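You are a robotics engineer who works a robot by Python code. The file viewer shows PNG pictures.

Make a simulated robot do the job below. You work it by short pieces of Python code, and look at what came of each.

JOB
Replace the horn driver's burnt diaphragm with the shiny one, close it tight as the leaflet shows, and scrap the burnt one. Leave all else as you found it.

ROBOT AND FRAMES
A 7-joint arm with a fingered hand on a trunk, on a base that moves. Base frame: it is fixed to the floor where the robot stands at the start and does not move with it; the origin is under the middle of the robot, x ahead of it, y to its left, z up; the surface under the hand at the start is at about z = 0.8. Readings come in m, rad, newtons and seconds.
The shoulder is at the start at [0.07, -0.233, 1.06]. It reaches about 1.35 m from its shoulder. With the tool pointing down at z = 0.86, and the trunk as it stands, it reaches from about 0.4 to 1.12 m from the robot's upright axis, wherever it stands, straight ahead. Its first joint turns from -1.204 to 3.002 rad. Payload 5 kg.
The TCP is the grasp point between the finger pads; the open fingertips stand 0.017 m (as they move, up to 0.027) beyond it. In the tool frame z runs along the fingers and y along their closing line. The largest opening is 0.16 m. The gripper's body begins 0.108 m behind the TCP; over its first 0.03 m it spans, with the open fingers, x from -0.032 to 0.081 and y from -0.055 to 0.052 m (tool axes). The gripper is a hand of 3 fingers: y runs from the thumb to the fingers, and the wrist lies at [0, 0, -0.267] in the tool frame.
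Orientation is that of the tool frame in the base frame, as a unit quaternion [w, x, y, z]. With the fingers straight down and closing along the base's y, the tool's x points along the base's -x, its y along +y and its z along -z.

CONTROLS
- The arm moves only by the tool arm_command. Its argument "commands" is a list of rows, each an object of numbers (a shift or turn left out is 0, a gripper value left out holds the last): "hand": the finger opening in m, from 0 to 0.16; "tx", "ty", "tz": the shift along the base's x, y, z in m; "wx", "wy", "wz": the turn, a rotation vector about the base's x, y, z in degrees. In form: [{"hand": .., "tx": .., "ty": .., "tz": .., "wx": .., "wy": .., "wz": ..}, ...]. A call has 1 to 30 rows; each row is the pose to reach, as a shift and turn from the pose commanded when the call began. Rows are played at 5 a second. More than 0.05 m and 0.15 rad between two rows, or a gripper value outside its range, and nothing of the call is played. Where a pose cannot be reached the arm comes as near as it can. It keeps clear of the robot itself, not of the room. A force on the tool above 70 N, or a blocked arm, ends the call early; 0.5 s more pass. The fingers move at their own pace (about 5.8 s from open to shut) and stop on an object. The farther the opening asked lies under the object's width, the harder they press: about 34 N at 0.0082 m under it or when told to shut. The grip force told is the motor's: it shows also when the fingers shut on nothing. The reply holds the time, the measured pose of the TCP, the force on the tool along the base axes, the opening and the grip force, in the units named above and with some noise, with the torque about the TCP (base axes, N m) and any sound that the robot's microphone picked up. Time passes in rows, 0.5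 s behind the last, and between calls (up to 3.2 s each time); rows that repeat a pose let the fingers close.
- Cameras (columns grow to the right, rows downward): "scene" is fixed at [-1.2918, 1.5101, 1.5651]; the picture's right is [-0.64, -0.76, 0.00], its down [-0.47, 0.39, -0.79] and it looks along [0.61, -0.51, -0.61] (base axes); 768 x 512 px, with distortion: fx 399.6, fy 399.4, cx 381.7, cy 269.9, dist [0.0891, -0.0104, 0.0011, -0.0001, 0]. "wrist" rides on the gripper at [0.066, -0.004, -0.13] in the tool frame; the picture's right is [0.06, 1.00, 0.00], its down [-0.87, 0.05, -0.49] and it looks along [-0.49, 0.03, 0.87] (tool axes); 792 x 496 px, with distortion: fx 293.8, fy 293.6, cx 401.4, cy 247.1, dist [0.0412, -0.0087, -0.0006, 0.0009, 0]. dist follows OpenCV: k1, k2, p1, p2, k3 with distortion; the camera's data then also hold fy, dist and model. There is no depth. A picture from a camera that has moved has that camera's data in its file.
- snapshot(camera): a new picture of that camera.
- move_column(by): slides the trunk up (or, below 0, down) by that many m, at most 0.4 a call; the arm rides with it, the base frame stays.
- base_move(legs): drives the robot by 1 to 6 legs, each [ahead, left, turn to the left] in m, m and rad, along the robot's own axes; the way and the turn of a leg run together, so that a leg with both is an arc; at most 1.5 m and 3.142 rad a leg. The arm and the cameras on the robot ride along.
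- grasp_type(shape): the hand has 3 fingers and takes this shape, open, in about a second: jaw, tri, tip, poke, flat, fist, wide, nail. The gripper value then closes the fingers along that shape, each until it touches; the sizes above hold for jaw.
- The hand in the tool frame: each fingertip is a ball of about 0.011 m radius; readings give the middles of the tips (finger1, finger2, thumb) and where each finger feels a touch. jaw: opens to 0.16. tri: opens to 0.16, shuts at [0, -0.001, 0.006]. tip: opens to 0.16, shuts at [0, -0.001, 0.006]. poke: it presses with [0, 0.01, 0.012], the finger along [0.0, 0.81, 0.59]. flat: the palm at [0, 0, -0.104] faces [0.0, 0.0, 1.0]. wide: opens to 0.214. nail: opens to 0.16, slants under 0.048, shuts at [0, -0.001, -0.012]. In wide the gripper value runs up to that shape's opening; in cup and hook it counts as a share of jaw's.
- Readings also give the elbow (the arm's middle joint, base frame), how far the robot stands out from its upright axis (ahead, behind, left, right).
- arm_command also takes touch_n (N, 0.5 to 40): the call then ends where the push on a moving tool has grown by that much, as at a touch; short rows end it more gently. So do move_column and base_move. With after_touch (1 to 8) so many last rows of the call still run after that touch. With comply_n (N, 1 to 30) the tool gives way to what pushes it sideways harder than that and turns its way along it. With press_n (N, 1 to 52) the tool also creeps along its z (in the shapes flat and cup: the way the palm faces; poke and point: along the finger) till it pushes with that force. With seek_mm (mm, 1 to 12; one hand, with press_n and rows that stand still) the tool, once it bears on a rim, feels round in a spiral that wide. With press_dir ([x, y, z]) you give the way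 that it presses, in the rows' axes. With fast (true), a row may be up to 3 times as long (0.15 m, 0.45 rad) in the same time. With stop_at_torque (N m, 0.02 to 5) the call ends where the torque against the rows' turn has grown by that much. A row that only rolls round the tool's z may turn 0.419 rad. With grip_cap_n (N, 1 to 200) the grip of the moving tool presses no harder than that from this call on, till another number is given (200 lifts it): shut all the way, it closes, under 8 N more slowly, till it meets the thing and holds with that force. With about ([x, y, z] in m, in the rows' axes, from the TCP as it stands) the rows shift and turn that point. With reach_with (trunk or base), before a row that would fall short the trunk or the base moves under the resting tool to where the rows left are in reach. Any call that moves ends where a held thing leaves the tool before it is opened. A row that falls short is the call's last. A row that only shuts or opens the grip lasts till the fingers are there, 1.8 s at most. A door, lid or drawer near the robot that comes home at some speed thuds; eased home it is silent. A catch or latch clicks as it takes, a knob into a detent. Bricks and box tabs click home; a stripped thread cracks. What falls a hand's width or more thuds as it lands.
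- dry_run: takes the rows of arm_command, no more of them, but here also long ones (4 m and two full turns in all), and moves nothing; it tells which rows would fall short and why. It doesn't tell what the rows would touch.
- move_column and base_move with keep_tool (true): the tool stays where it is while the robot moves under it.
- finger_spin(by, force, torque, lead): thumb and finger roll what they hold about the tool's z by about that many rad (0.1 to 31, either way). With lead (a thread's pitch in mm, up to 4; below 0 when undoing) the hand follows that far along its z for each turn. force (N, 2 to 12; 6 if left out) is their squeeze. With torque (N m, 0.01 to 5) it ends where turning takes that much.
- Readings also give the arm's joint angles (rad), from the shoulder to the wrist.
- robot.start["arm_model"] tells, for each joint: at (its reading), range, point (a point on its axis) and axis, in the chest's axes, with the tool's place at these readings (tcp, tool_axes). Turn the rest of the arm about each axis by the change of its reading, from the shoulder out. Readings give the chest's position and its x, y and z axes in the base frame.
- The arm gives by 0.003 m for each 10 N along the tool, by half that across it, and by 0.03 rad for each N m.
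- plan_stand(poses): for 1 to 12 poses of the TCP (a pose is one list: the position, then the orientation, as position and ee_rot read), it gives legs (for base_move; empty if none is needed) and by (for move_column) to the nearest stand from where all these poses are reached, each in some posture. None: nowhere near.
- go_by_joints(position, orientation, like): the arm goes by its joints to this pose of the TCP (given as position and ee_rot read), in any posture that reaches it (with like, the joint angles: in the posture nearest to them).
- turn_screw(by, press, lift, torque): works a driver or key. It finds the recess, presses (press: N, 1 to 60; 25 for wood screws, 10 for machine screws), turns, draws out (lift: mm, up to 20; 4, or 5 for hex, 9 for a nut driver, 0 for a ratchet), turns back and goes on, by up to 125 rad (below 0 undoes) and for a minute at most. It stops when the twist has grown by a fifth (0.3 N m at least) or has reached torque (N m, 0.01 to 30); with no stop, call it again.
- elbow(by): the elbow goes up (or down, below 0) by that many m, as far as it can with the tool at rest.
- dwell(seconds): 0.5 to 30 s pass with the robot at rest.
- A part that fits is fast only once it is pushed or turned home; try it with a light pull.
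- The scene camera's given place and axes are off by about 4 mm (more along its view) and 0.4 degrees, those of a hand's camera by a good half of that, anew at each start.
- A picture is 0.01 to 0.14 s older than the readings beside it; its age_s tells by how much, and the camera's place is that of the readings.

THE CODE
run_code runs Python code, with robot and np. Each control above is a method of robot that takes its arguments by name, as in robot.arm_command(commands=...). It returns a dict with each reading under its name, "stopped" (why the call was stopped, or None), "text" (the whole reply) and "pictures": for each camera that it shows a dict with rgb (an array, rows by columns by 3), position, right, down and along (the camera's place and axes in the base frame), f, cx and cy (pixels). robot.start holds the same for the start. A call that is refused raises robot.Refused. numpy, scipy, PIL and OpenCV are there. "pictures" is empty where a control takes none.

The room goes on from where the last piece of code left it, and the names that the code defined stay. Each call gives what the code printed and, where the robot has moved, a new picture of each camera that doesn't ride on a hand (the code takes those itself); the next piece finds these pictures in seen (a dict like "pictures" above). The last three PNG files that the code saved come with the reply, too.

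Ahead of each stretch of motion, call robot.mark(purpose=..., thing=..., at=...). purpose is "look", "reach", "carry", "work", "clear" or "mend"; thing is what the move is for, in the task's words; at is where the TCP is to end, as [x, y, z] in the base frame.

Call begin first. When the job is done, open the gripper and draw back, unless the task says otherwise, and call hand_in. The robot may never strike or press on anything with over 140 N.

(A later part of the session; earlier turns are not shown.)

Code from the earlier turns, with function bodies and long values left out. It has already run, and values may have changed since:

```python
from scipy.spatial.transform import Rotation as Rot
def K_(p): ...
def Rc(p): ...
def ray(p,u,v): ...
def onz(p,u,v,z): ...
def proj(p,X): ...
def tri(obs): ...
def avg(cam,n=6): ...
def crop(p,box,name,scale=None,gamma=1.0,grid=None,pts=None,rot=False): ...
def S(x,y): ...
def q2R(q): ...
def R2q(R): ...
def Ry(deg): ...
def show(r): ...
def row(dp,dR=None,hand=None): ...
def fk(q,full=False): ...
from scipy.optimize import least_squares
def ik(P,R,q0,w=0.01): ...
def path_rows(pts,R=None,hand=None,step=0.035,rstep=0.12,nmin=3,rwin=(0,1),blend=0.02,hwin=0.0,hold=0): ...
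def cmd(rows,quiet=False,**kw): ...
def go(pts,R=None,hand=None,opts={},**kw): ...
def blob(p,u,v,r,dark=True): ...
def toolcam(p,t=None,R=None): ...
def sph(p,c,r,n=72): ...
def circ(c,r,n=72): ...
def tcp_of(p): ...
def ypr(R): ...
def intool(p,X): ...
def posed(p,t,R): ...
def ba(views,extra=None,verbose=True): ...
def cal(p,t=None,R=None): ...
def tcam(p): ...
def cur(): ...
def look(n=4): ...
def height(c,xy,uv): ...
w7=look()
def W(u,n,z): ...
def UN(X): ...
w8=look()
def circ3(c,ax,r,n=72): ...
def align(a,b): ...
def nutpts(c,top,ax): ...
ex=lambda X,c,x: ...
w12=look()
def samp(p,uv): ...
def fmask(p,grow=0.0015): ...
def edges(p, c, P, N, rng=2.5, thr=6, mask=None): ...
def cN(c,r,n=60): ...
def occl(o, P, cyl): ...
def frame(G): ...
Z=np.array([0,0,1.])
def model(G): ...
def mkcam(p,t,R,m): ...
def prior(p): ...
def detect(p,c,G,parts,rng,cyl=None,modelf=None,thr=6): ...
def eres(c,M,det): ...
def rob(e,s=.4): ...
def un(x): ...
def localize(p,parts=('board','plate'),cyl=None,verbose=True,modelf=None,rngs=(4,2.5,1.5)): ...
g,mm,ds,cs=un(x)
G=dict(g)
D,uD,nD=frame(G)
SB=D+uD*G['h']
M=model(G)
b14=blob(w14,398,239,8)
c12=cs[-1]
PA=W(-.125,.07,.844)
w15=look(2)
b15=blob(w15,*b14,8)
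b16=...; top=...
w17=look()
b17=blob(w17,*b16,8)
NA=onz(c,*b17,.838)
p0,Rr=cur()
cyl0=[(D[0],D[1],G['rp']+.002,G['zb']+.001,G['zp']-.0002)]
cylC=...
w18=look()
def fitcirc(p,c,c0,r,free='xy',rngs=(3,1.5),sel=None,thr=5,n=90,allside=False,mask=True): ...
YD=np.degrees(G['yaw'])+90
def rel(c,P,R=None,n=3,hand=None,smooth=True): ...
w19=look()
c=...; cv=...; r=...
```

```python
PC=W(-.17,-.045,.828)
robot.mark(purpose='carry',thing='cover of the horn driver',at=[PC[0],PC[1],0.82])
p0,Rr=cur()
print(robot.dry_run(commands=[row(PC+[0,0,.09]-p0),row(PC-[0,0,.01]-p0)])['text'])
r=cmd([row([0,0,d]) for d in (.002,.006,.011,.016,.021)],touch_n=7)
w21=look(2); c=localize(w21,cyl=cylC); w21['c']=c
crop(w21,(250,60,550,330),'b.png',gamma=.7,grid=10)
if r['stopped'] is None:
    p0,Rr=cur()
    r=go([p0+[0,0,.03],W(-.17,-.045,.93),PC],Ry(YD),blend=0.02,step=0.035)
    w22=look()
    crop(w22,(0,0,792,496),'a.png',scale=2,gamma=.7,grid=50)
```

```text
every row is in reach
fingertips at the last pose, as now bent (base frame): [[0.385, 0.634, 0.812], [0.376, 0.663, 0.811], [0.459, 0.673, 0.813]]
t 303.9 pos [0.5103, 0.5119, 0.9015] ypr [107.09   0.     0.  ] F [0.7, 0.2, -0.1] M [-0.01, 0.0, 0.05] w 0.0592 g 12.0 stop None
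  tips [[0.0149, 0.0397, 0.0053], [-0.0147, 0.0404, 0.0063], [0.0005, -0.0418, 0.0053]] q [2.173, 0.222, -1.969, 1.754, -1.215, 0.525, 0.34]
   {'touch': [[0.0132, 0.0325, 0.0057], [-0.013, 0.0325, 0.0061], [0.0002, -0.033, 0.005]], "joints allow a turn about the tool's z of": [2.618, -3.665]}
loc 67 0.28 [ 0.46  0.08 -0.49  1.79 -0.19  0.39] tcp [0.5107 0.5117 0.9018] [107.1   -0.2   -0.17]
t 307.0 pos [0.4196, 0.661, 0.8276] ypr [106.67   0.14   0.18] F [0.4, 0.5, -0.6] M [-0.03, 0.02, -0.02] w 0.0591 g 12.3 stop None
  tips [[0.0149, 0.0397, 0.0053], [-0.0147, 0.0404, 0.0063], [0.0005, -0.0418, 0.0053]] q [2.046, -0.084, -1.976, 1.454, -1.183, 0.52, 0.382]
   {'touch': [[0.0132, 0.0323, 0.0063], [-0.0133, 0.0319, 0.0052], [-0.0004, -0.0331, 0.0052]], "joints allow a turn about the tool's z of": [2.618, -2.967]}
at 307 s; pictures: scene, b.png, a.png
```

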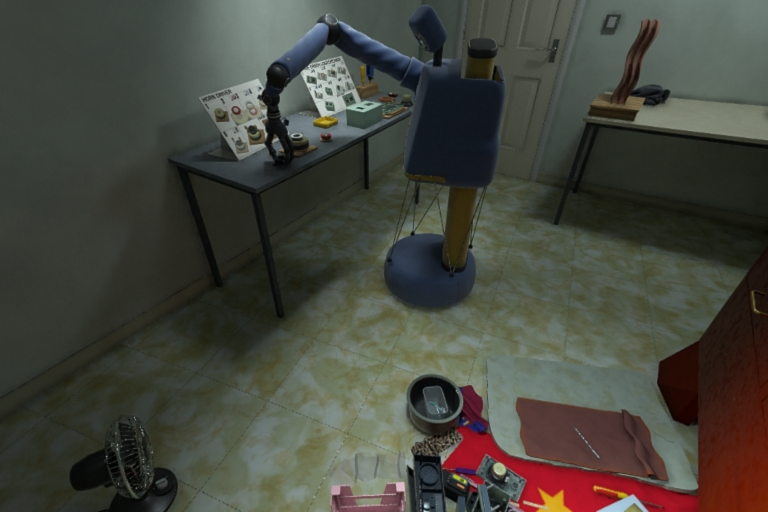

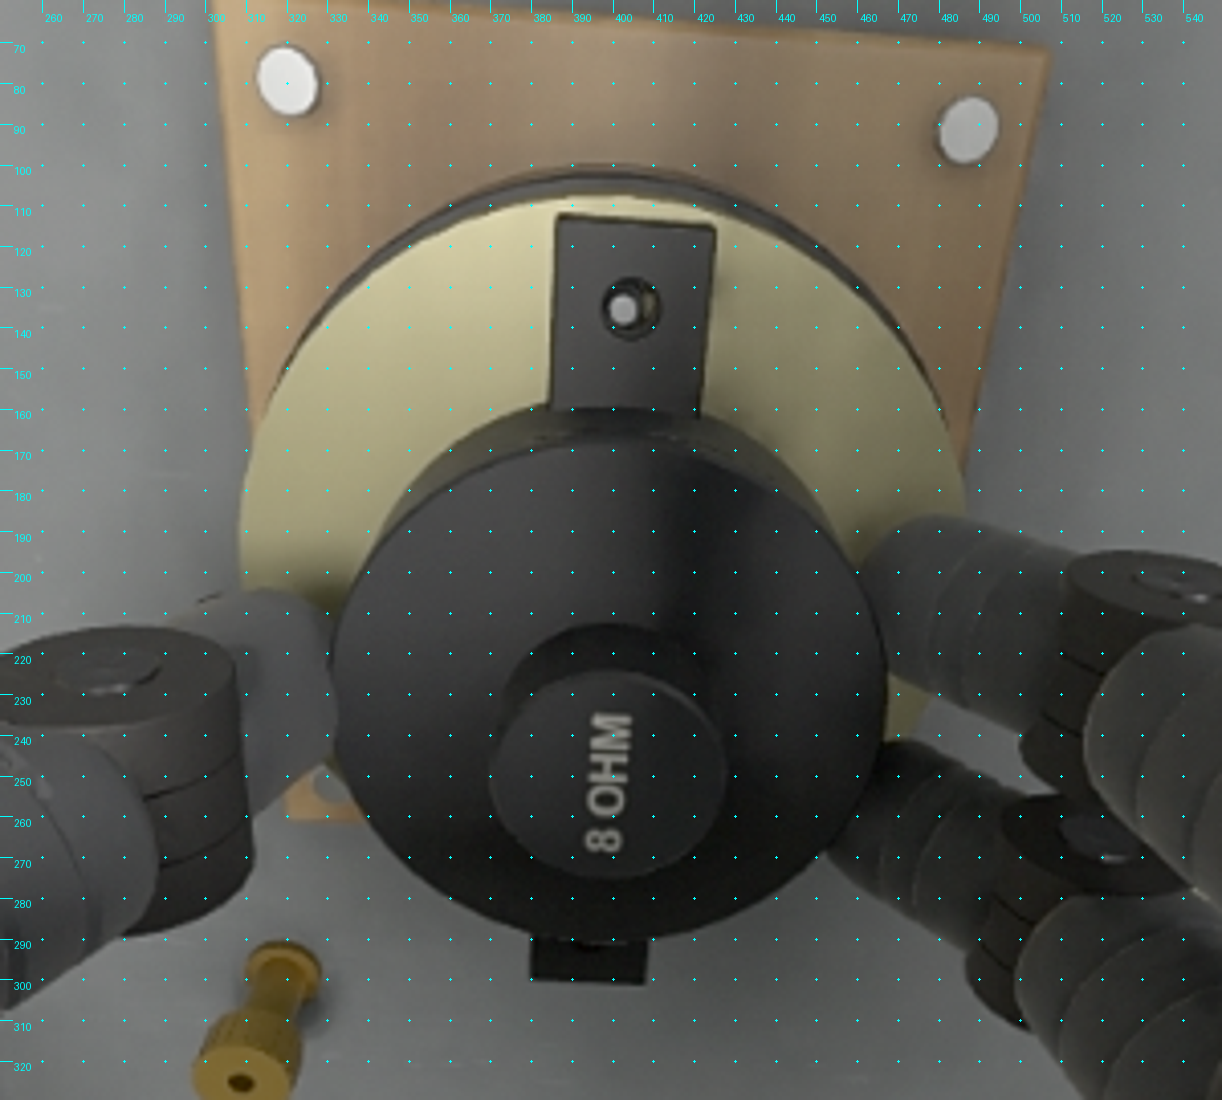

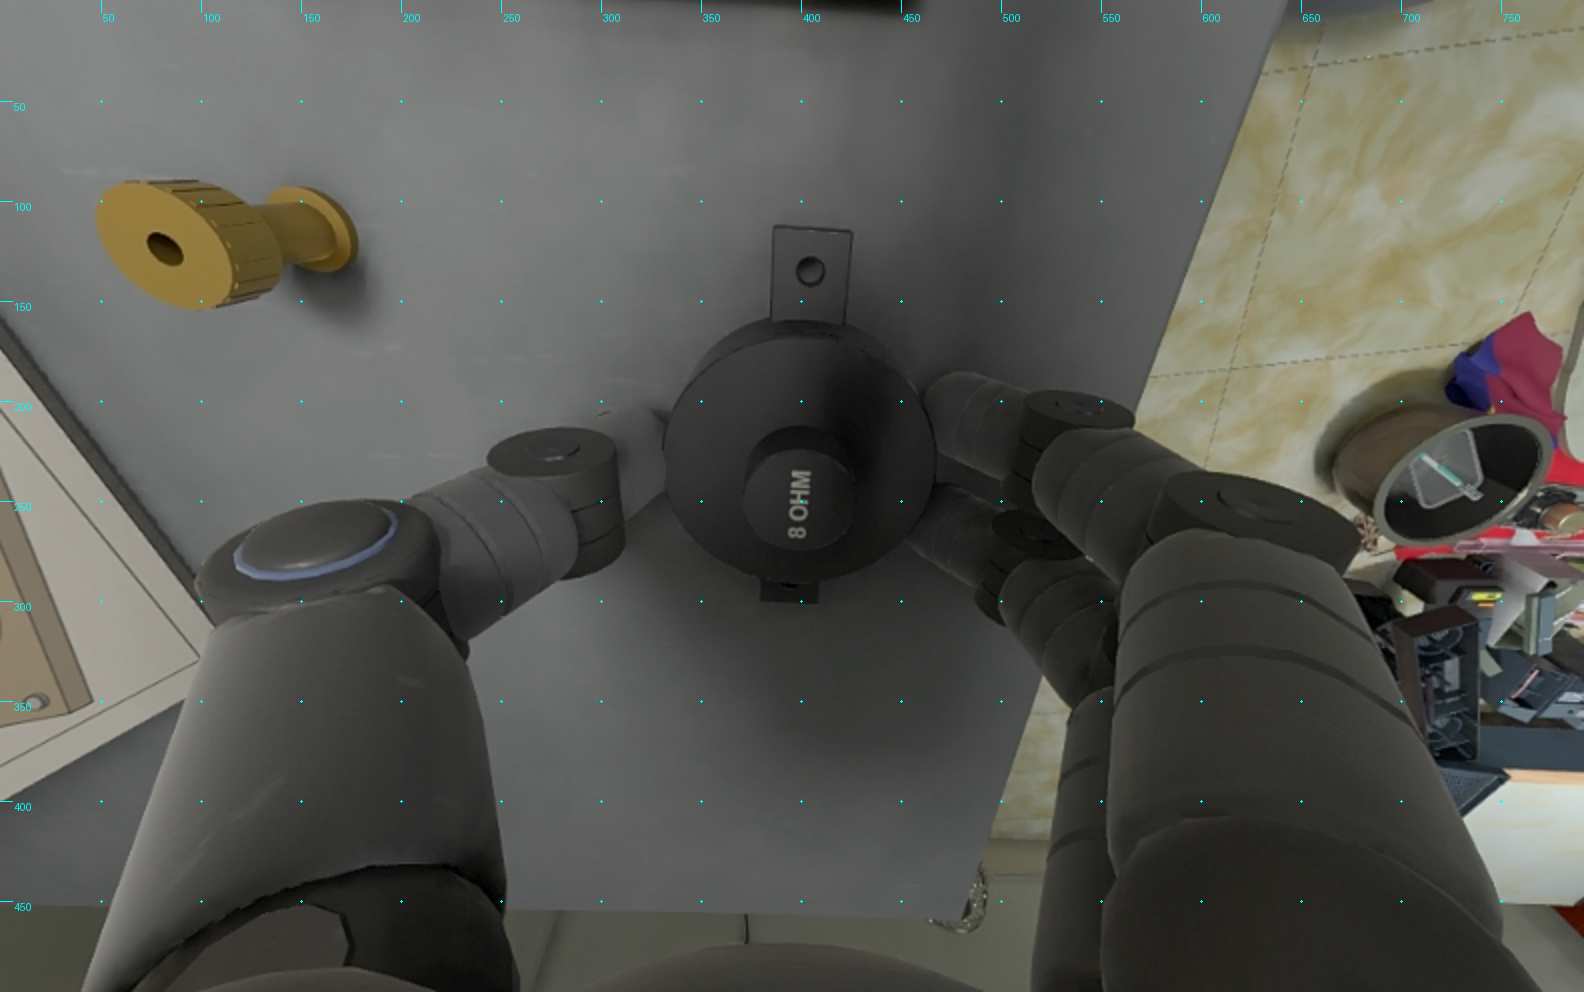

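```python
r=cmd([row([0,0,-d]) for d in np.arange(.002,.0141,.002)],touch_n=3)
assert r['stopped']
robot.mark(purpose='clear',thing='cover of the horn driver',at=[PC[0],PC[1],0.87])
r=cmd([row([0,0,0],hand=.08)])
w23=look(); c=cal(w23); zc_t=w23['tcp'][2]+.001
CV=fitcirc(w23,c,[w23['tcp'][0]-.0005,w23['tcp'][1]-.0005,zc_t],G['rc']); print(w23['tcp'],ypr(w23['R']))
robot.mark(purpose='reach',thing='white ring on the burnt diaphragm',at=[D[0],D[1],0.885])
p0,Rr=cur()
r=go([[p0[0],p0[1],.935],W(0,0,.935),W(0,0,.915)],Ry(YD),blend=0.04,step=0.035)
cylS=cyl0+[(*(D+s*uD*G['h'])[:2],.004,G['zp'],G['zp']+.02) for s in(1,-1)]
w24=look(6); c=localize(w24,cyl=cylS); w24['c']=c
crop(w24,(290,90,510,290),'a.png',gamma=.8,grid=10,pts=np.vstack([proj(c,M[k][0]) for k in ('board','plate')]))
```

```text
t 308.6 pos [0.4187, 0.661, 0.8206] ypr [106.67   0.21   0.28] F [1.0, 0.1, 1.3] M [-0.01, 0.06, 0.02] w 0.0591 g 11.4 stop stopped in row 6: the force on the tool changed by as much as was asked; the commanded pose now lies on the row's line, as far along as the tool got
  tips [[0.0149, 0.0397, 0.0053], [-0.0147, 0.0404, 0.0063], [0.0005, -0.0418, 0.0053]] q [2.035, -0.084, -1.976, 1.454, -1.18, 0.511, 0.384]
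   {'touch': [[0.0136, 0.0321, 0.0063], [-0.0124, 0.0317, 0.0064], [0.0006, -0.0332, 0.0048]], "joints allow a turn about the tool's z of": [2.618, -3.142], 'stopped in row 6': "the force on the tool changed by as much as was asked; the commanded pose now lies on the row's line, as far along as the tool got"}
t 309.8 pos [0.4195, 0.6601, 0.8203] ypr [106.67   0.14   0.18] F [0.2, -0.3, 0.0] M [0.0, 0.01, 0.02] w 0.0792 g 0.1 stop None
  tips [[0.0154, 0.05, 0.0065], [-0.0148, 0.0501, 0.006], [0.0008, -0.0509, 0.0048]] q [2.037, -0.084, -1.976, 1.456, -1.18, 0.51, 0.386]
   {'mean force': [-0.07, 0.08, 0.58], "joints allow a turn about the tool's z of": [2.618, -3.142]}
fit 65 0.21 [0.4186 0.6602 0.8213 0.0335]
[0.4195 0.6603 0.8203] [106.66   0.1    0.11]
t 312.9 pos [0.5104, 0.5111, 0.9144] ypr [106.67   0.14   0.18] F [0.3, 0.1, -0.3] M [0.0, -0.02, 0.02] w 0.0791 g 0.1 stop None
  tips [[0.0154, 0.05, 0.0065], [-0.0148, 0.0501, 0.006], [0.0008, -0.0509, 0.0048]] q [2.217, 0.211, -2.004, 1.751, -1.18, 0.569, 0.354]
   {"joints allow a turn about the tool's z of": [2.618, -3.665]}
loc 114 0.14 [-0.11  1.03 -0.06  0.08 -0.6   0.57] tcp [0.5107 0.5117 0.9155] [106.65   0.08   0.11]
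at 313 s; pictures: scene, a.png
```

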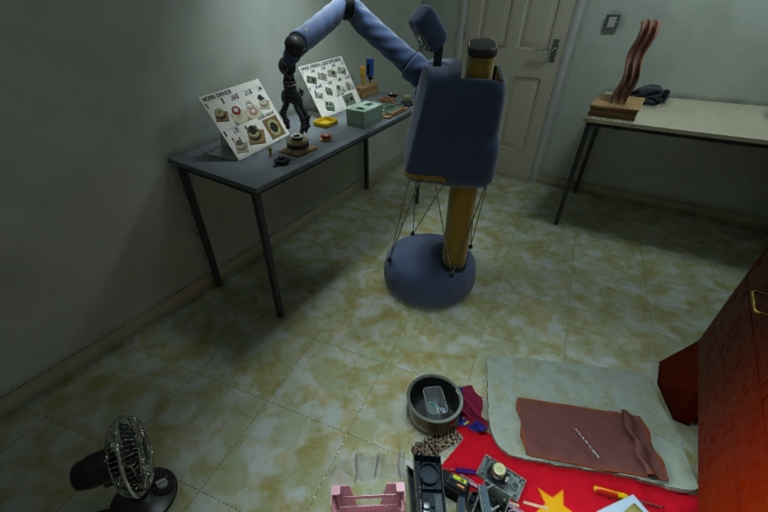

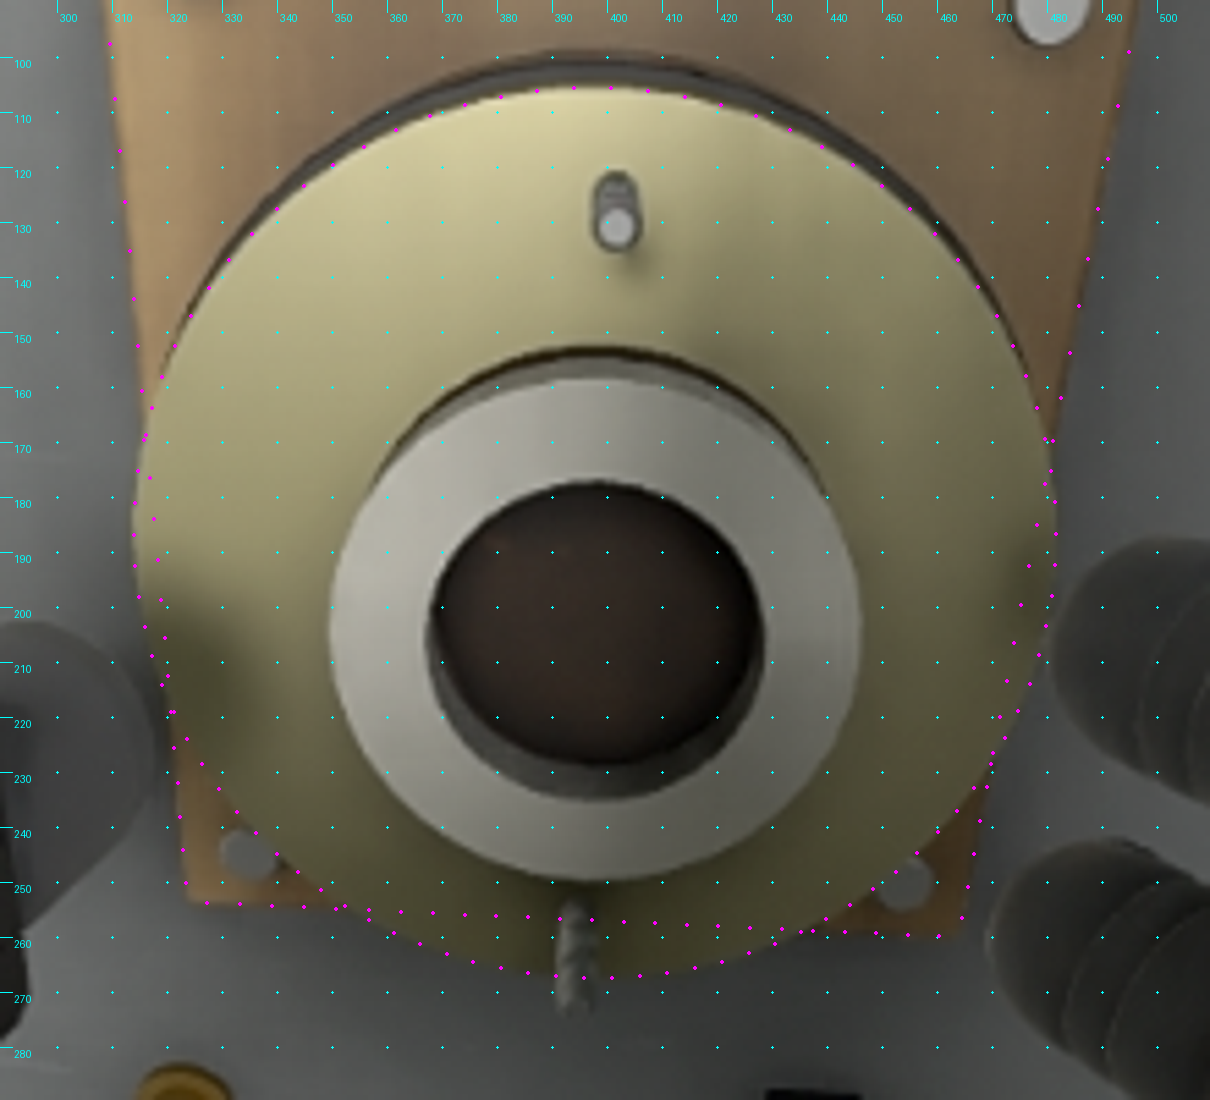

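```python
ro=fitcirc(w24,c,W(0,0,.878),.029,'zr'); ri=fitcirc(w24,c,W(0,0,ro[2]),.0185,'zr',allside=True)
ro2=fitcirc(w24,c,W(0,0,ro[2]),.029,'xyr'); print(UN(ro2[:3]))
sb=blob(w24,401.7,130.8,4,False); print('stud top',height(c,SB,sb))
# near edge heights
for v in (158.3,154.7,152.3): print(v,height(c,D+uD*ro[3],np.array([400.5,v]))[0])
c7=cs[6];c8=cs[7];c12=cs[9]
crop(w7,(345,285,435,370),'b.png',gamma=.8,grid=5)
crop(w12,(295,335,380,415),'c.png',gamma=.8,grid=5)
crop(w8,(435,305,510,400),'d.png',gamma=.8,grid=5)
```

```text
fit 60 0.15 [0.5107 0.5114 0.8787 0.029 ]
fit 90 0.12 [0.5107 0.5114 0.8787 0.0185]
fit 60 0.04 [0.5106 0.5114 0.8787 0.029 ]
[ 0.     -0.0001  0.8787]
stud top (np.float64(0.8825242817769893), array([ 0.1073, -0.0027]))
158.3 0.8781566080068836
154.7 0.8689969986012563
152.3 0.8623816299258353
at 313 s; pictures: b.png, c.png, d.png
```

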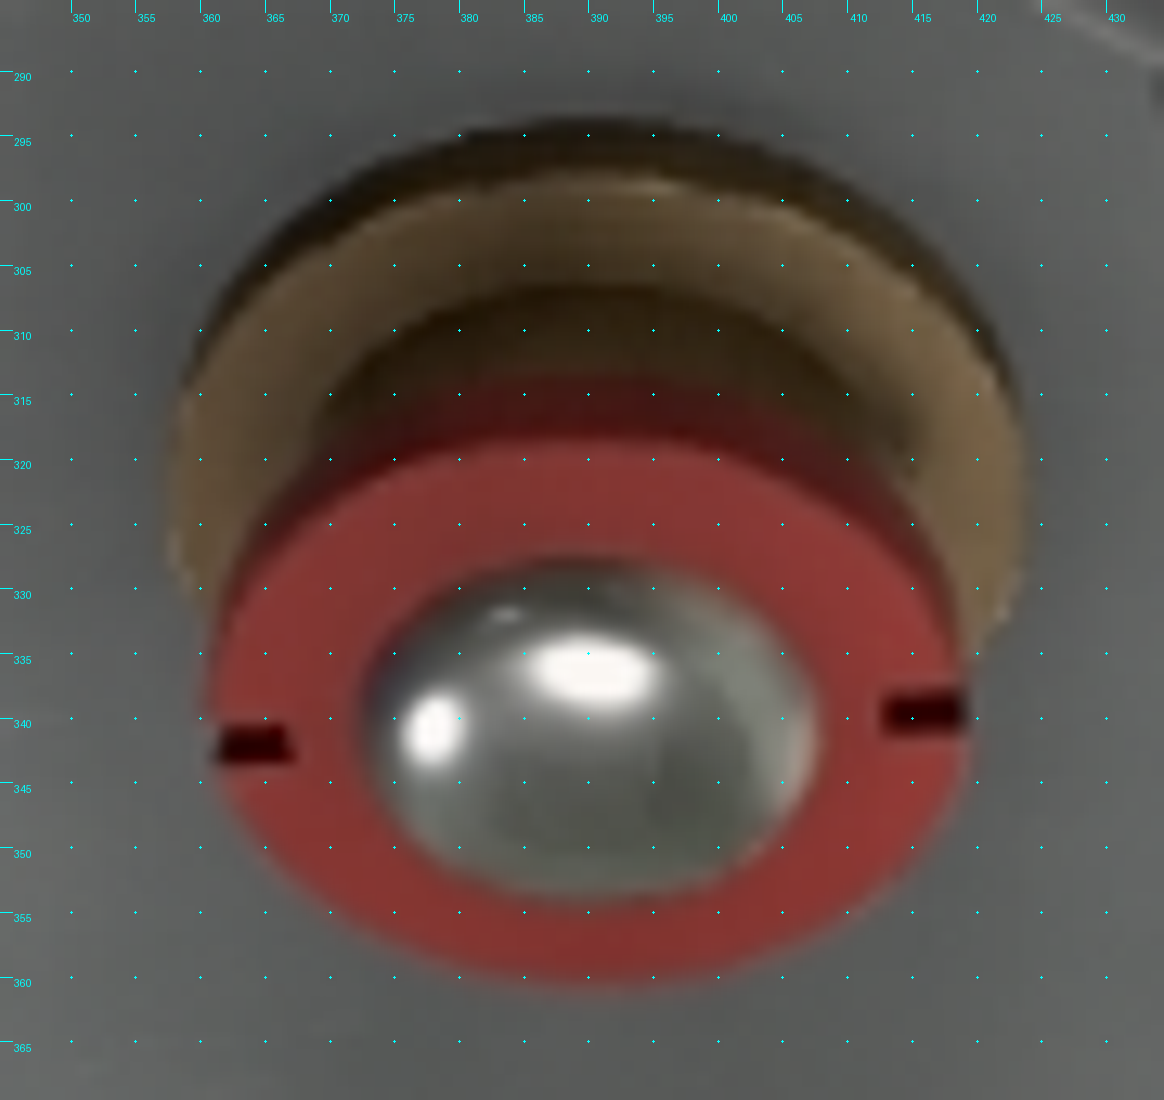

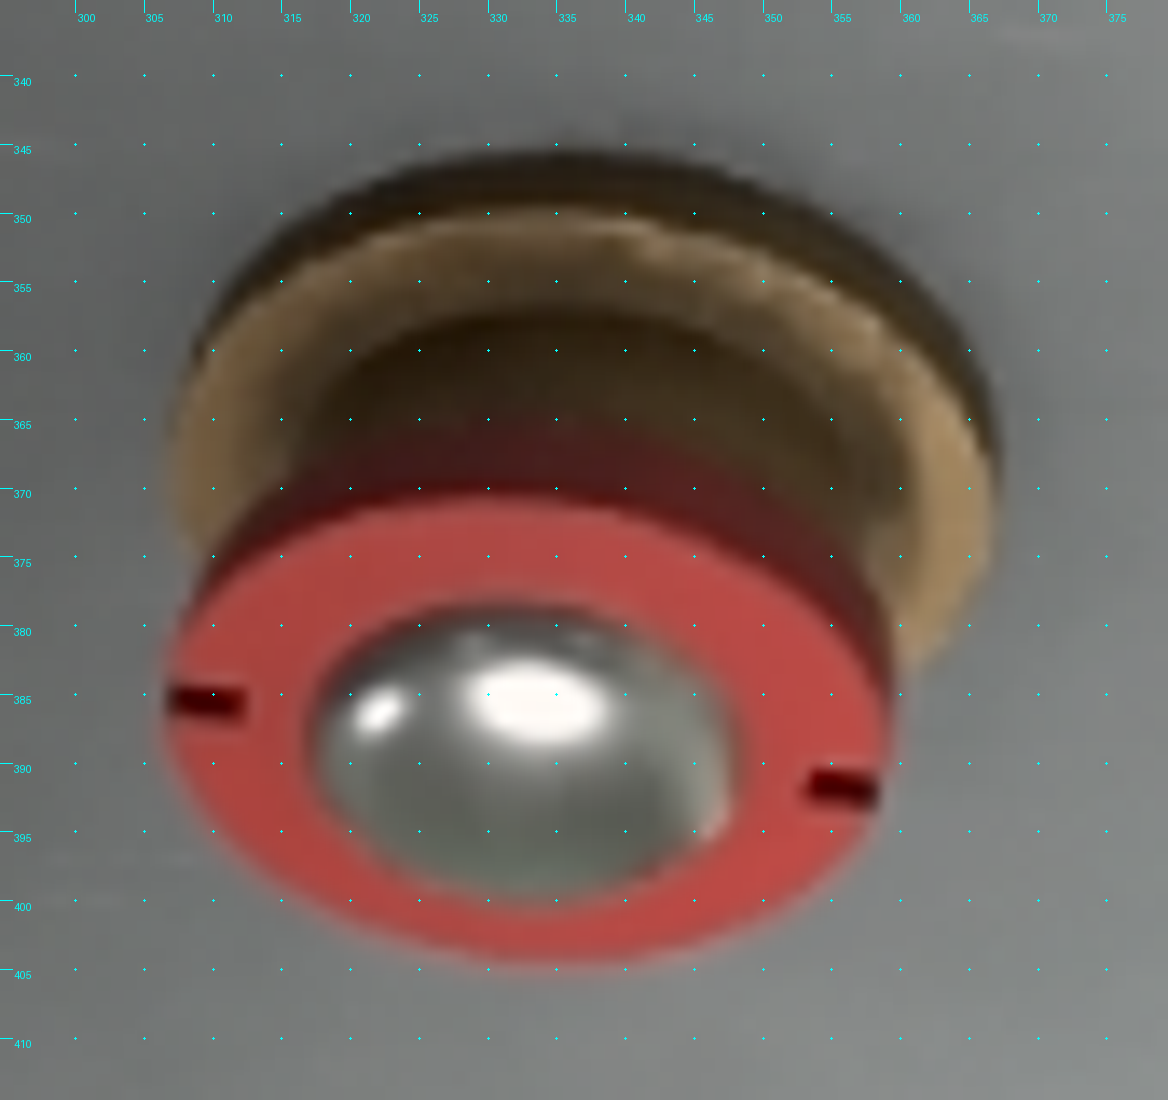

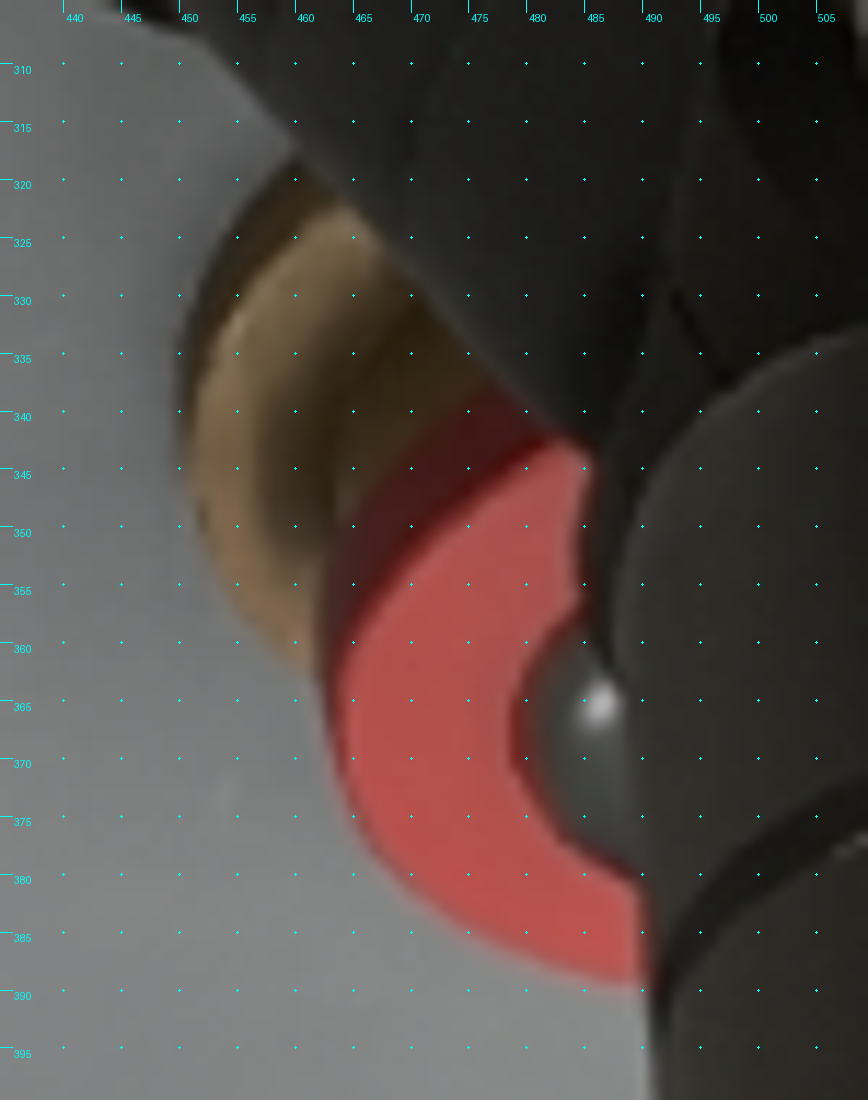

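```python
c=w24['c']
r=cmd(rel(c,W(0,0.0005,.883),Ry(YD),5))
cylR=cylS+[(D[0],D[1],.031,G['zp'],.879)]
w25=look(2); c=localize(w25,cyl=cylR); w25['c']=c
assert np.linalg.norm(c['tcp']-W(0,.0005,.883))<.002
r=cmd([row([0,0,0],hand=.04)]*3,grip_cap_n=6)
w26=look(); c=localize(w26,cyl=cylR); w26['c']=c
rg=fitcirc(w26,c,W(0,0,.8787),.029,'xyz'); print(UN(rg[:3]),c['R'].inv().apply(rg[:3]-c['tcp']))
crop(w26,(250,60,550,330),'a.png',gamma=.8,grid=10)
```

```text
t 314.3 pos [0.5104, 0.5123, 0.8834] ypr [107.15  -0.23  -0.12] F [-0.4, -0.5, -0.8] M [-0.01, 0.02, 0.04] w 0.0791 g 0.0 stop None
  tips [[0.0154, 0.05, 0.0065], [-0.0148, 0.0501, 0.006], [0.0008, -0.0509, 0.0048]] q [2.185, 0.211, -2.021, 1.772, -1.147, 0.518, 0.37]
   {"joints allow a turn about the tool's z of": [2.618, -3.665]}
loc 96 0.3 [ 0.    0.03 -0.18  0.96  0.51  0.08] tcp [0.5105 0.5121 0.883 ] [107.11  -0.29  -0.24]
t 315.6 pos [0.5107, 0.5124, 0.8834] ypr [107.15  -0.23  -0.12] F [0.0, 1.2, 0.3] M [-0.04, -0.04, 0.02] w 0.0507 g 5.8 stop None
  tips [[0.0155, 0.0358, 0.0059], [-0.0151, 0.0359, 0.0057], [0.0001, -0.0371, 0.0049]] q [2.185, 0.211, -2.021, 1.772, -1.147, 0.518, 0.37]
   {'mean force': [0.13, -0.12, 0.04], 'touch': [[0.0105, 0.0276, 0.0063], [-0.0114, 0.0283, 0.0062], [-0.0001, -0.0278, 0.0064]], "joints allow a turn about the tool's z of": [2.618, -3.665]}
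loc 83 0.25 [ 0.    0.11 -0.68  1.02  0.9  -0.4 ] tcp [0.5108 0.5123 0.8825] [107.07  -0.31  -0.25]
fit 54 0.09 [0.5093 0.5114 0.8785 0.029 ]
[-0.0004 -0.0013  0.8785] [0.0004 0.0017 0.004 ]
at 316 s; pictures: scene, a.png
```

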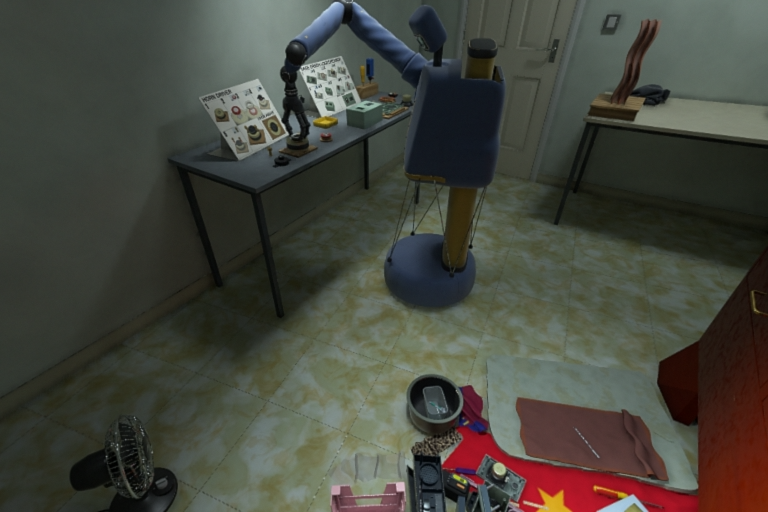

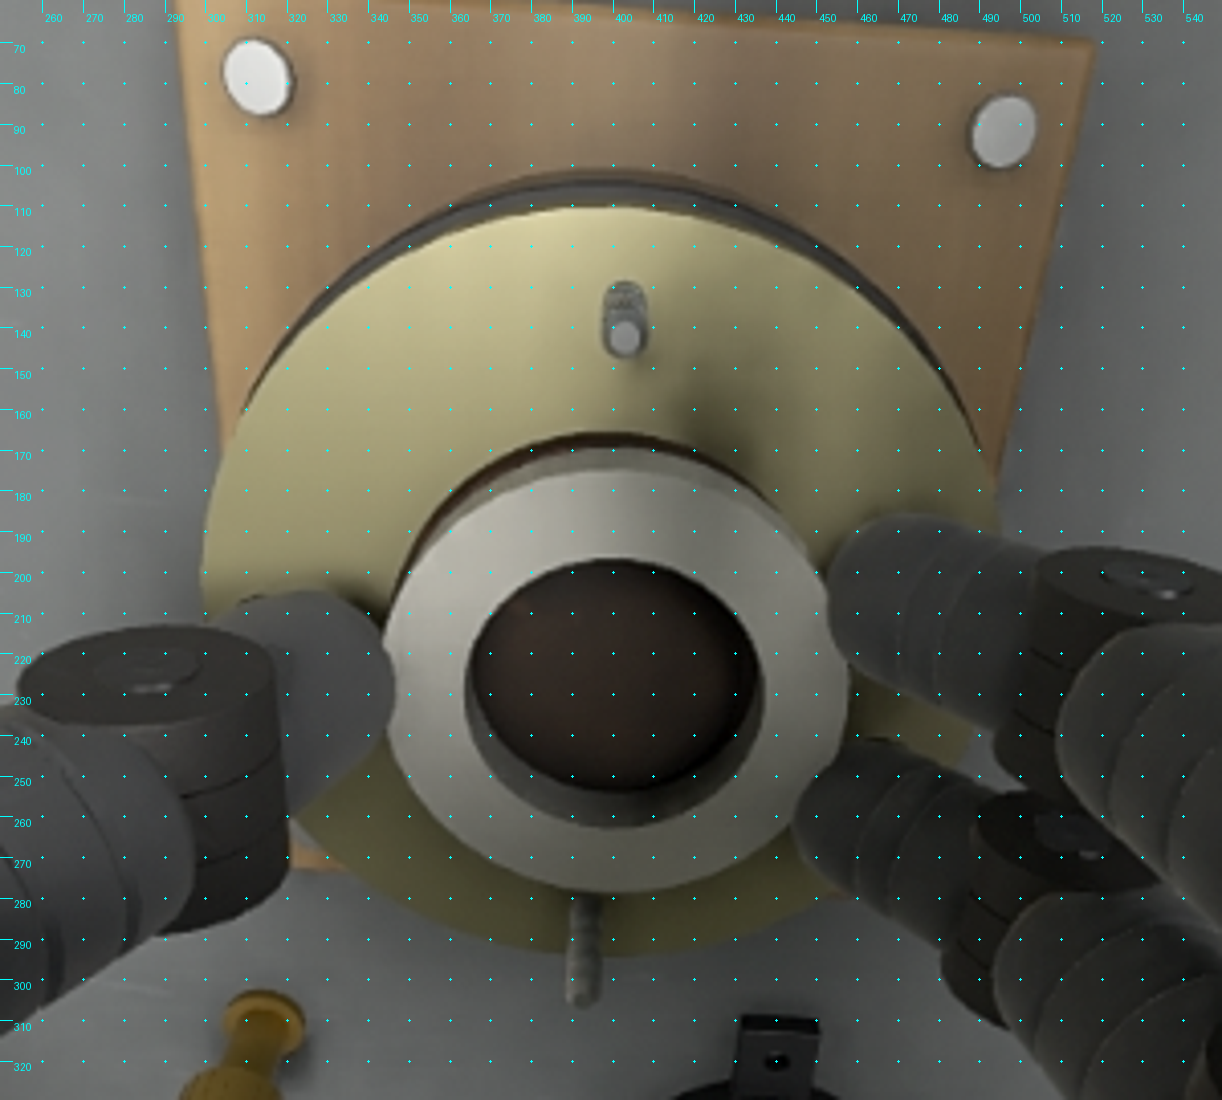

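```python
PR_=W(.197,.11,.823)
robot.mark(purpose='carry',thing='white ring',at=[PR_[0],PR_[1],0.817])
p0,Rr=cur()
r=go([p0+[0,0,.04],W(.197,.11,.92),PR_],Ry(YD),blend=0.02,step=0.035)
w27=look(2); t=tcam(w27)
cw=cal(w27); rg2=fitcirc(w27,cw,cw['tcp']+cw['R'].apply([.0004,.0017,.004]),.029,'xyz'); it=cw['R'].inv().apply(rg2[:3]-cw['tcp']); print(it)
crop(w27,(0,0,792,496),'a.png',scale=2,gamma=.7,grid=50)
if r['stopped'] is None and np.linalg.norm(it-[.0004,.0017,.004])<.003:
    r=cmd([row([0,0,-d]) for d in np.arange(.002,.0121,.0015)],touch_n=2.5)
```

```text
t 319.1 pos [0.6731, 0.353, 0.822] ypr [106.58   0.41  -0.02] F [-0.4, 0.5, 0.5] M [-0.02, 0.01, 0.0] w 0.0507 g 6.0 stop None
  tips [[0.0155, 0.0358, 0.0059], [-0.0151, 0.0359, 0.0057], [0.0001, -0.0371, 0.0049]] q [2.19, 0.517, -2.208, 1.887, -1.131, 0.408, 0.127]
   {'touch': [[0.0111, 0.028, 0.0071], [-0.0105, 0.0275, 0.0059], [-0.0004, -0.0268, 0.0068]], "joints allow a turn about the tool's z of": [2.967, -3.142]}
fit 52 0.11 [0.6711 0.3523 0.8176 0.029 ]
[0.0002 0.0017 0.0046]
t 320.5 pos [0.674, 0.3528, 0.8192] ypr [106.58   0.32   0.05] F [1.2, 0.5, 0.8] M [0.01, 0.0, -0.01] w 0.0507 g 5.6 stop stopped in row 5: the force on the tool changed by as much as was asked; the commanded pose now lies on the row's line, as far along as the tool got
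  tips [[0.0155, 0.0358, 0.0059], [-0.0151, 0.0359, 0.0057], [0.0001, -0.0371, 0.0049]] q [2.183, 0.518, -2.206, 1.887, -1.129, 0.403, 0.127]
   {'touch': [[0.0108, 0.0281, 0.0072], [-0.0125, 0.0296, 0.0089], [-0.0016, -0.0289, 0.0069]], "joints allow a turn about the tool's z of": [2.967, -3.142], 'stopped in row 5': "the force on the tool changed by as much as was asked; the commanded pose now lies on the row's line, as far along as the tool got"}
at 320 s; pictures: scene, a.png
```

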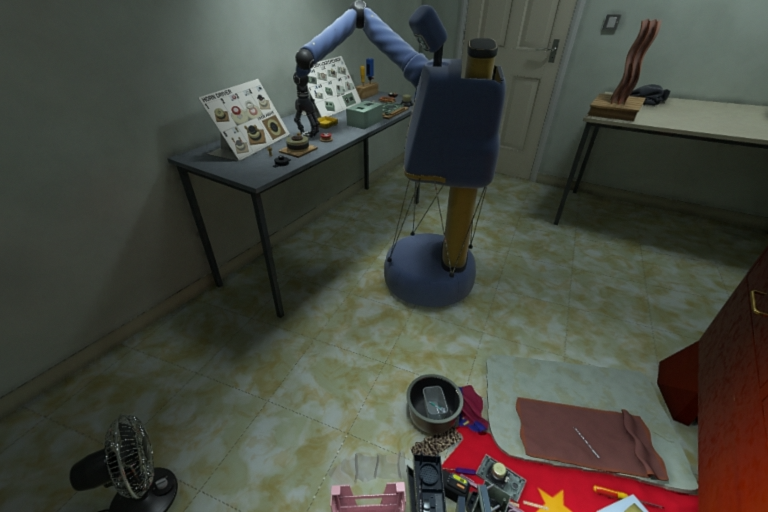

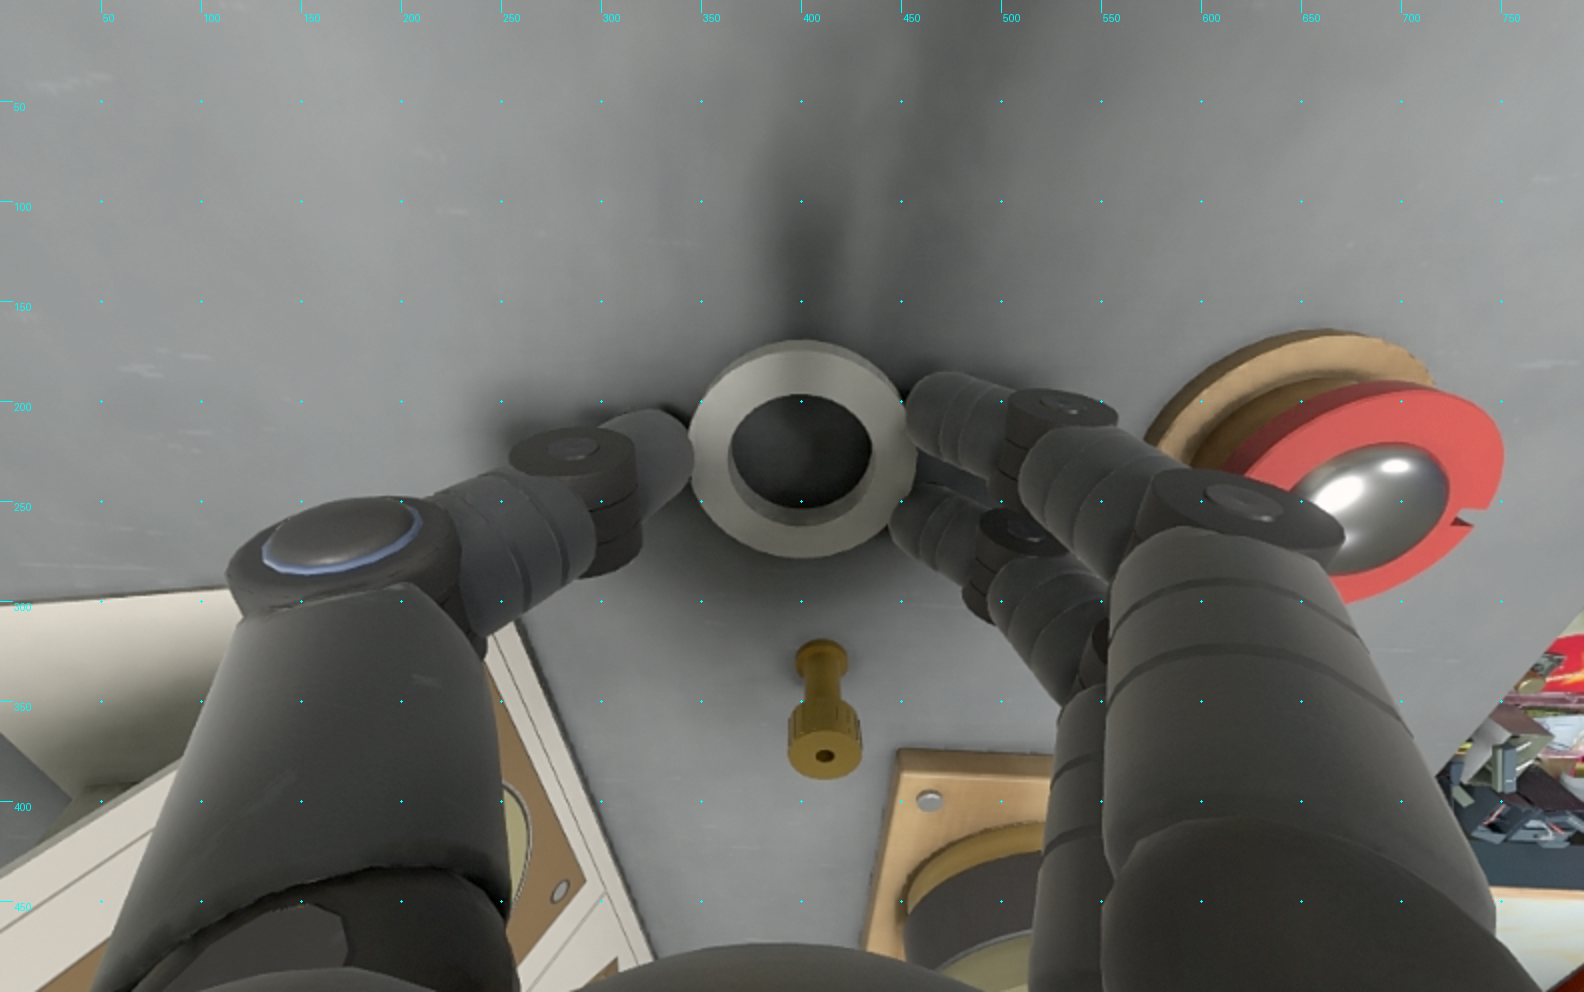

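```python
robot.mark(purpose='clear',thing='white ring',at=[PR_[0],PR_[1],0.87])
r=cmd([row([0,0,0],hand=.072)])
w28=look(); cw=cal(w28); RG=fitcirc(w28,cw,cw['tcp']+cw['R'].apply([.0004,.0017,.008]),.029,'xyz',rngs=(5,3,1.5)); print(cw['tcp'],cw['R'].inv().apply(RG[:3]-cw['tcp']))
crop(w28,(290,130,510,330),'b.png',gamma=.8,grid=10,pts=proj(cw,circ(RG[:3],.029)))
robot.mark(purpose='reach',thing='burnt diaphragm',at=[D[0],D[1],0.879])
p0,Rr=cur()
YG=YD-11
r=go([[p0[0],p0[1],.925],W(0,0,.925),W(0,0.001,.902)],Ry(YG),blend=0.04,step=0.035,rwin=(.15,.9))
w29=look(6); c=localize(w29,cyl=cylS); w29['c']=c
crop(w29,(290,90,510,300),'a.png',gamma=.6,grid=10,pts=np.vstack([proj(c,M[k][0]) for k in ('board','plate')]))
```

```text
t 322.0 pos [0.6739, 0.3528, 0.819] ypr [106.58   0.39   0.14] F [-0.2, 0.0, 0.6] M [0.0, 0.05, -0.04] w 0.0765 g 0.0 stop None
  tips [[0.0146, 0.0508, 0.0048], [-0.0143, 0.05, 0.0059], [-0.0001, -0.0479, 0.0054]] q [2.183, 0.518, -2.208, 1.887, -1.129, 0.405, 0.127]
   {'mean force': [0.38, 0.1, 0.92], 'touch': [[0.0086, 0.0525, 0.0189], [-0.0208, 0.053, 0.0186], None], "joints allow a turn about the tool's z of": [2.967, -3.142]}
fit 73 0.06 [0.6723 0.352  0.8117 0.029 ]
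[0.6734 0.3526 0.8193] [0.0002 0.0012 0.0077]
t 325.5 pos [0.5108, 0.5124, 0.9013] ypr [95.91 -0.26  0.23] F [-0.2, -0.2, -0.1] M [0.01, -0.01, 0.04] w 0.0721 g 0.1 stop None
  tips [[0.0149, 0.0468, 0.0059], [-0.0147, 0.0472, 0.0066], [-0.0001, -0.0479, 0.0054]] q [2.19, 0.216, -1.995, 1.756, -1.182, 0.541, 0.545]
   {"joints allow a turn about the tool's z of": [2.443, -3.84]}
loc 86 0.15 [ 0.52  0.71 -0.17  1.19 -0.75  0.89] tcp [0.5108 0.5131 0.9015] [95.96 -0.3   0.1 ]
at 326 s; pictures: scene, b.png, a.png
```

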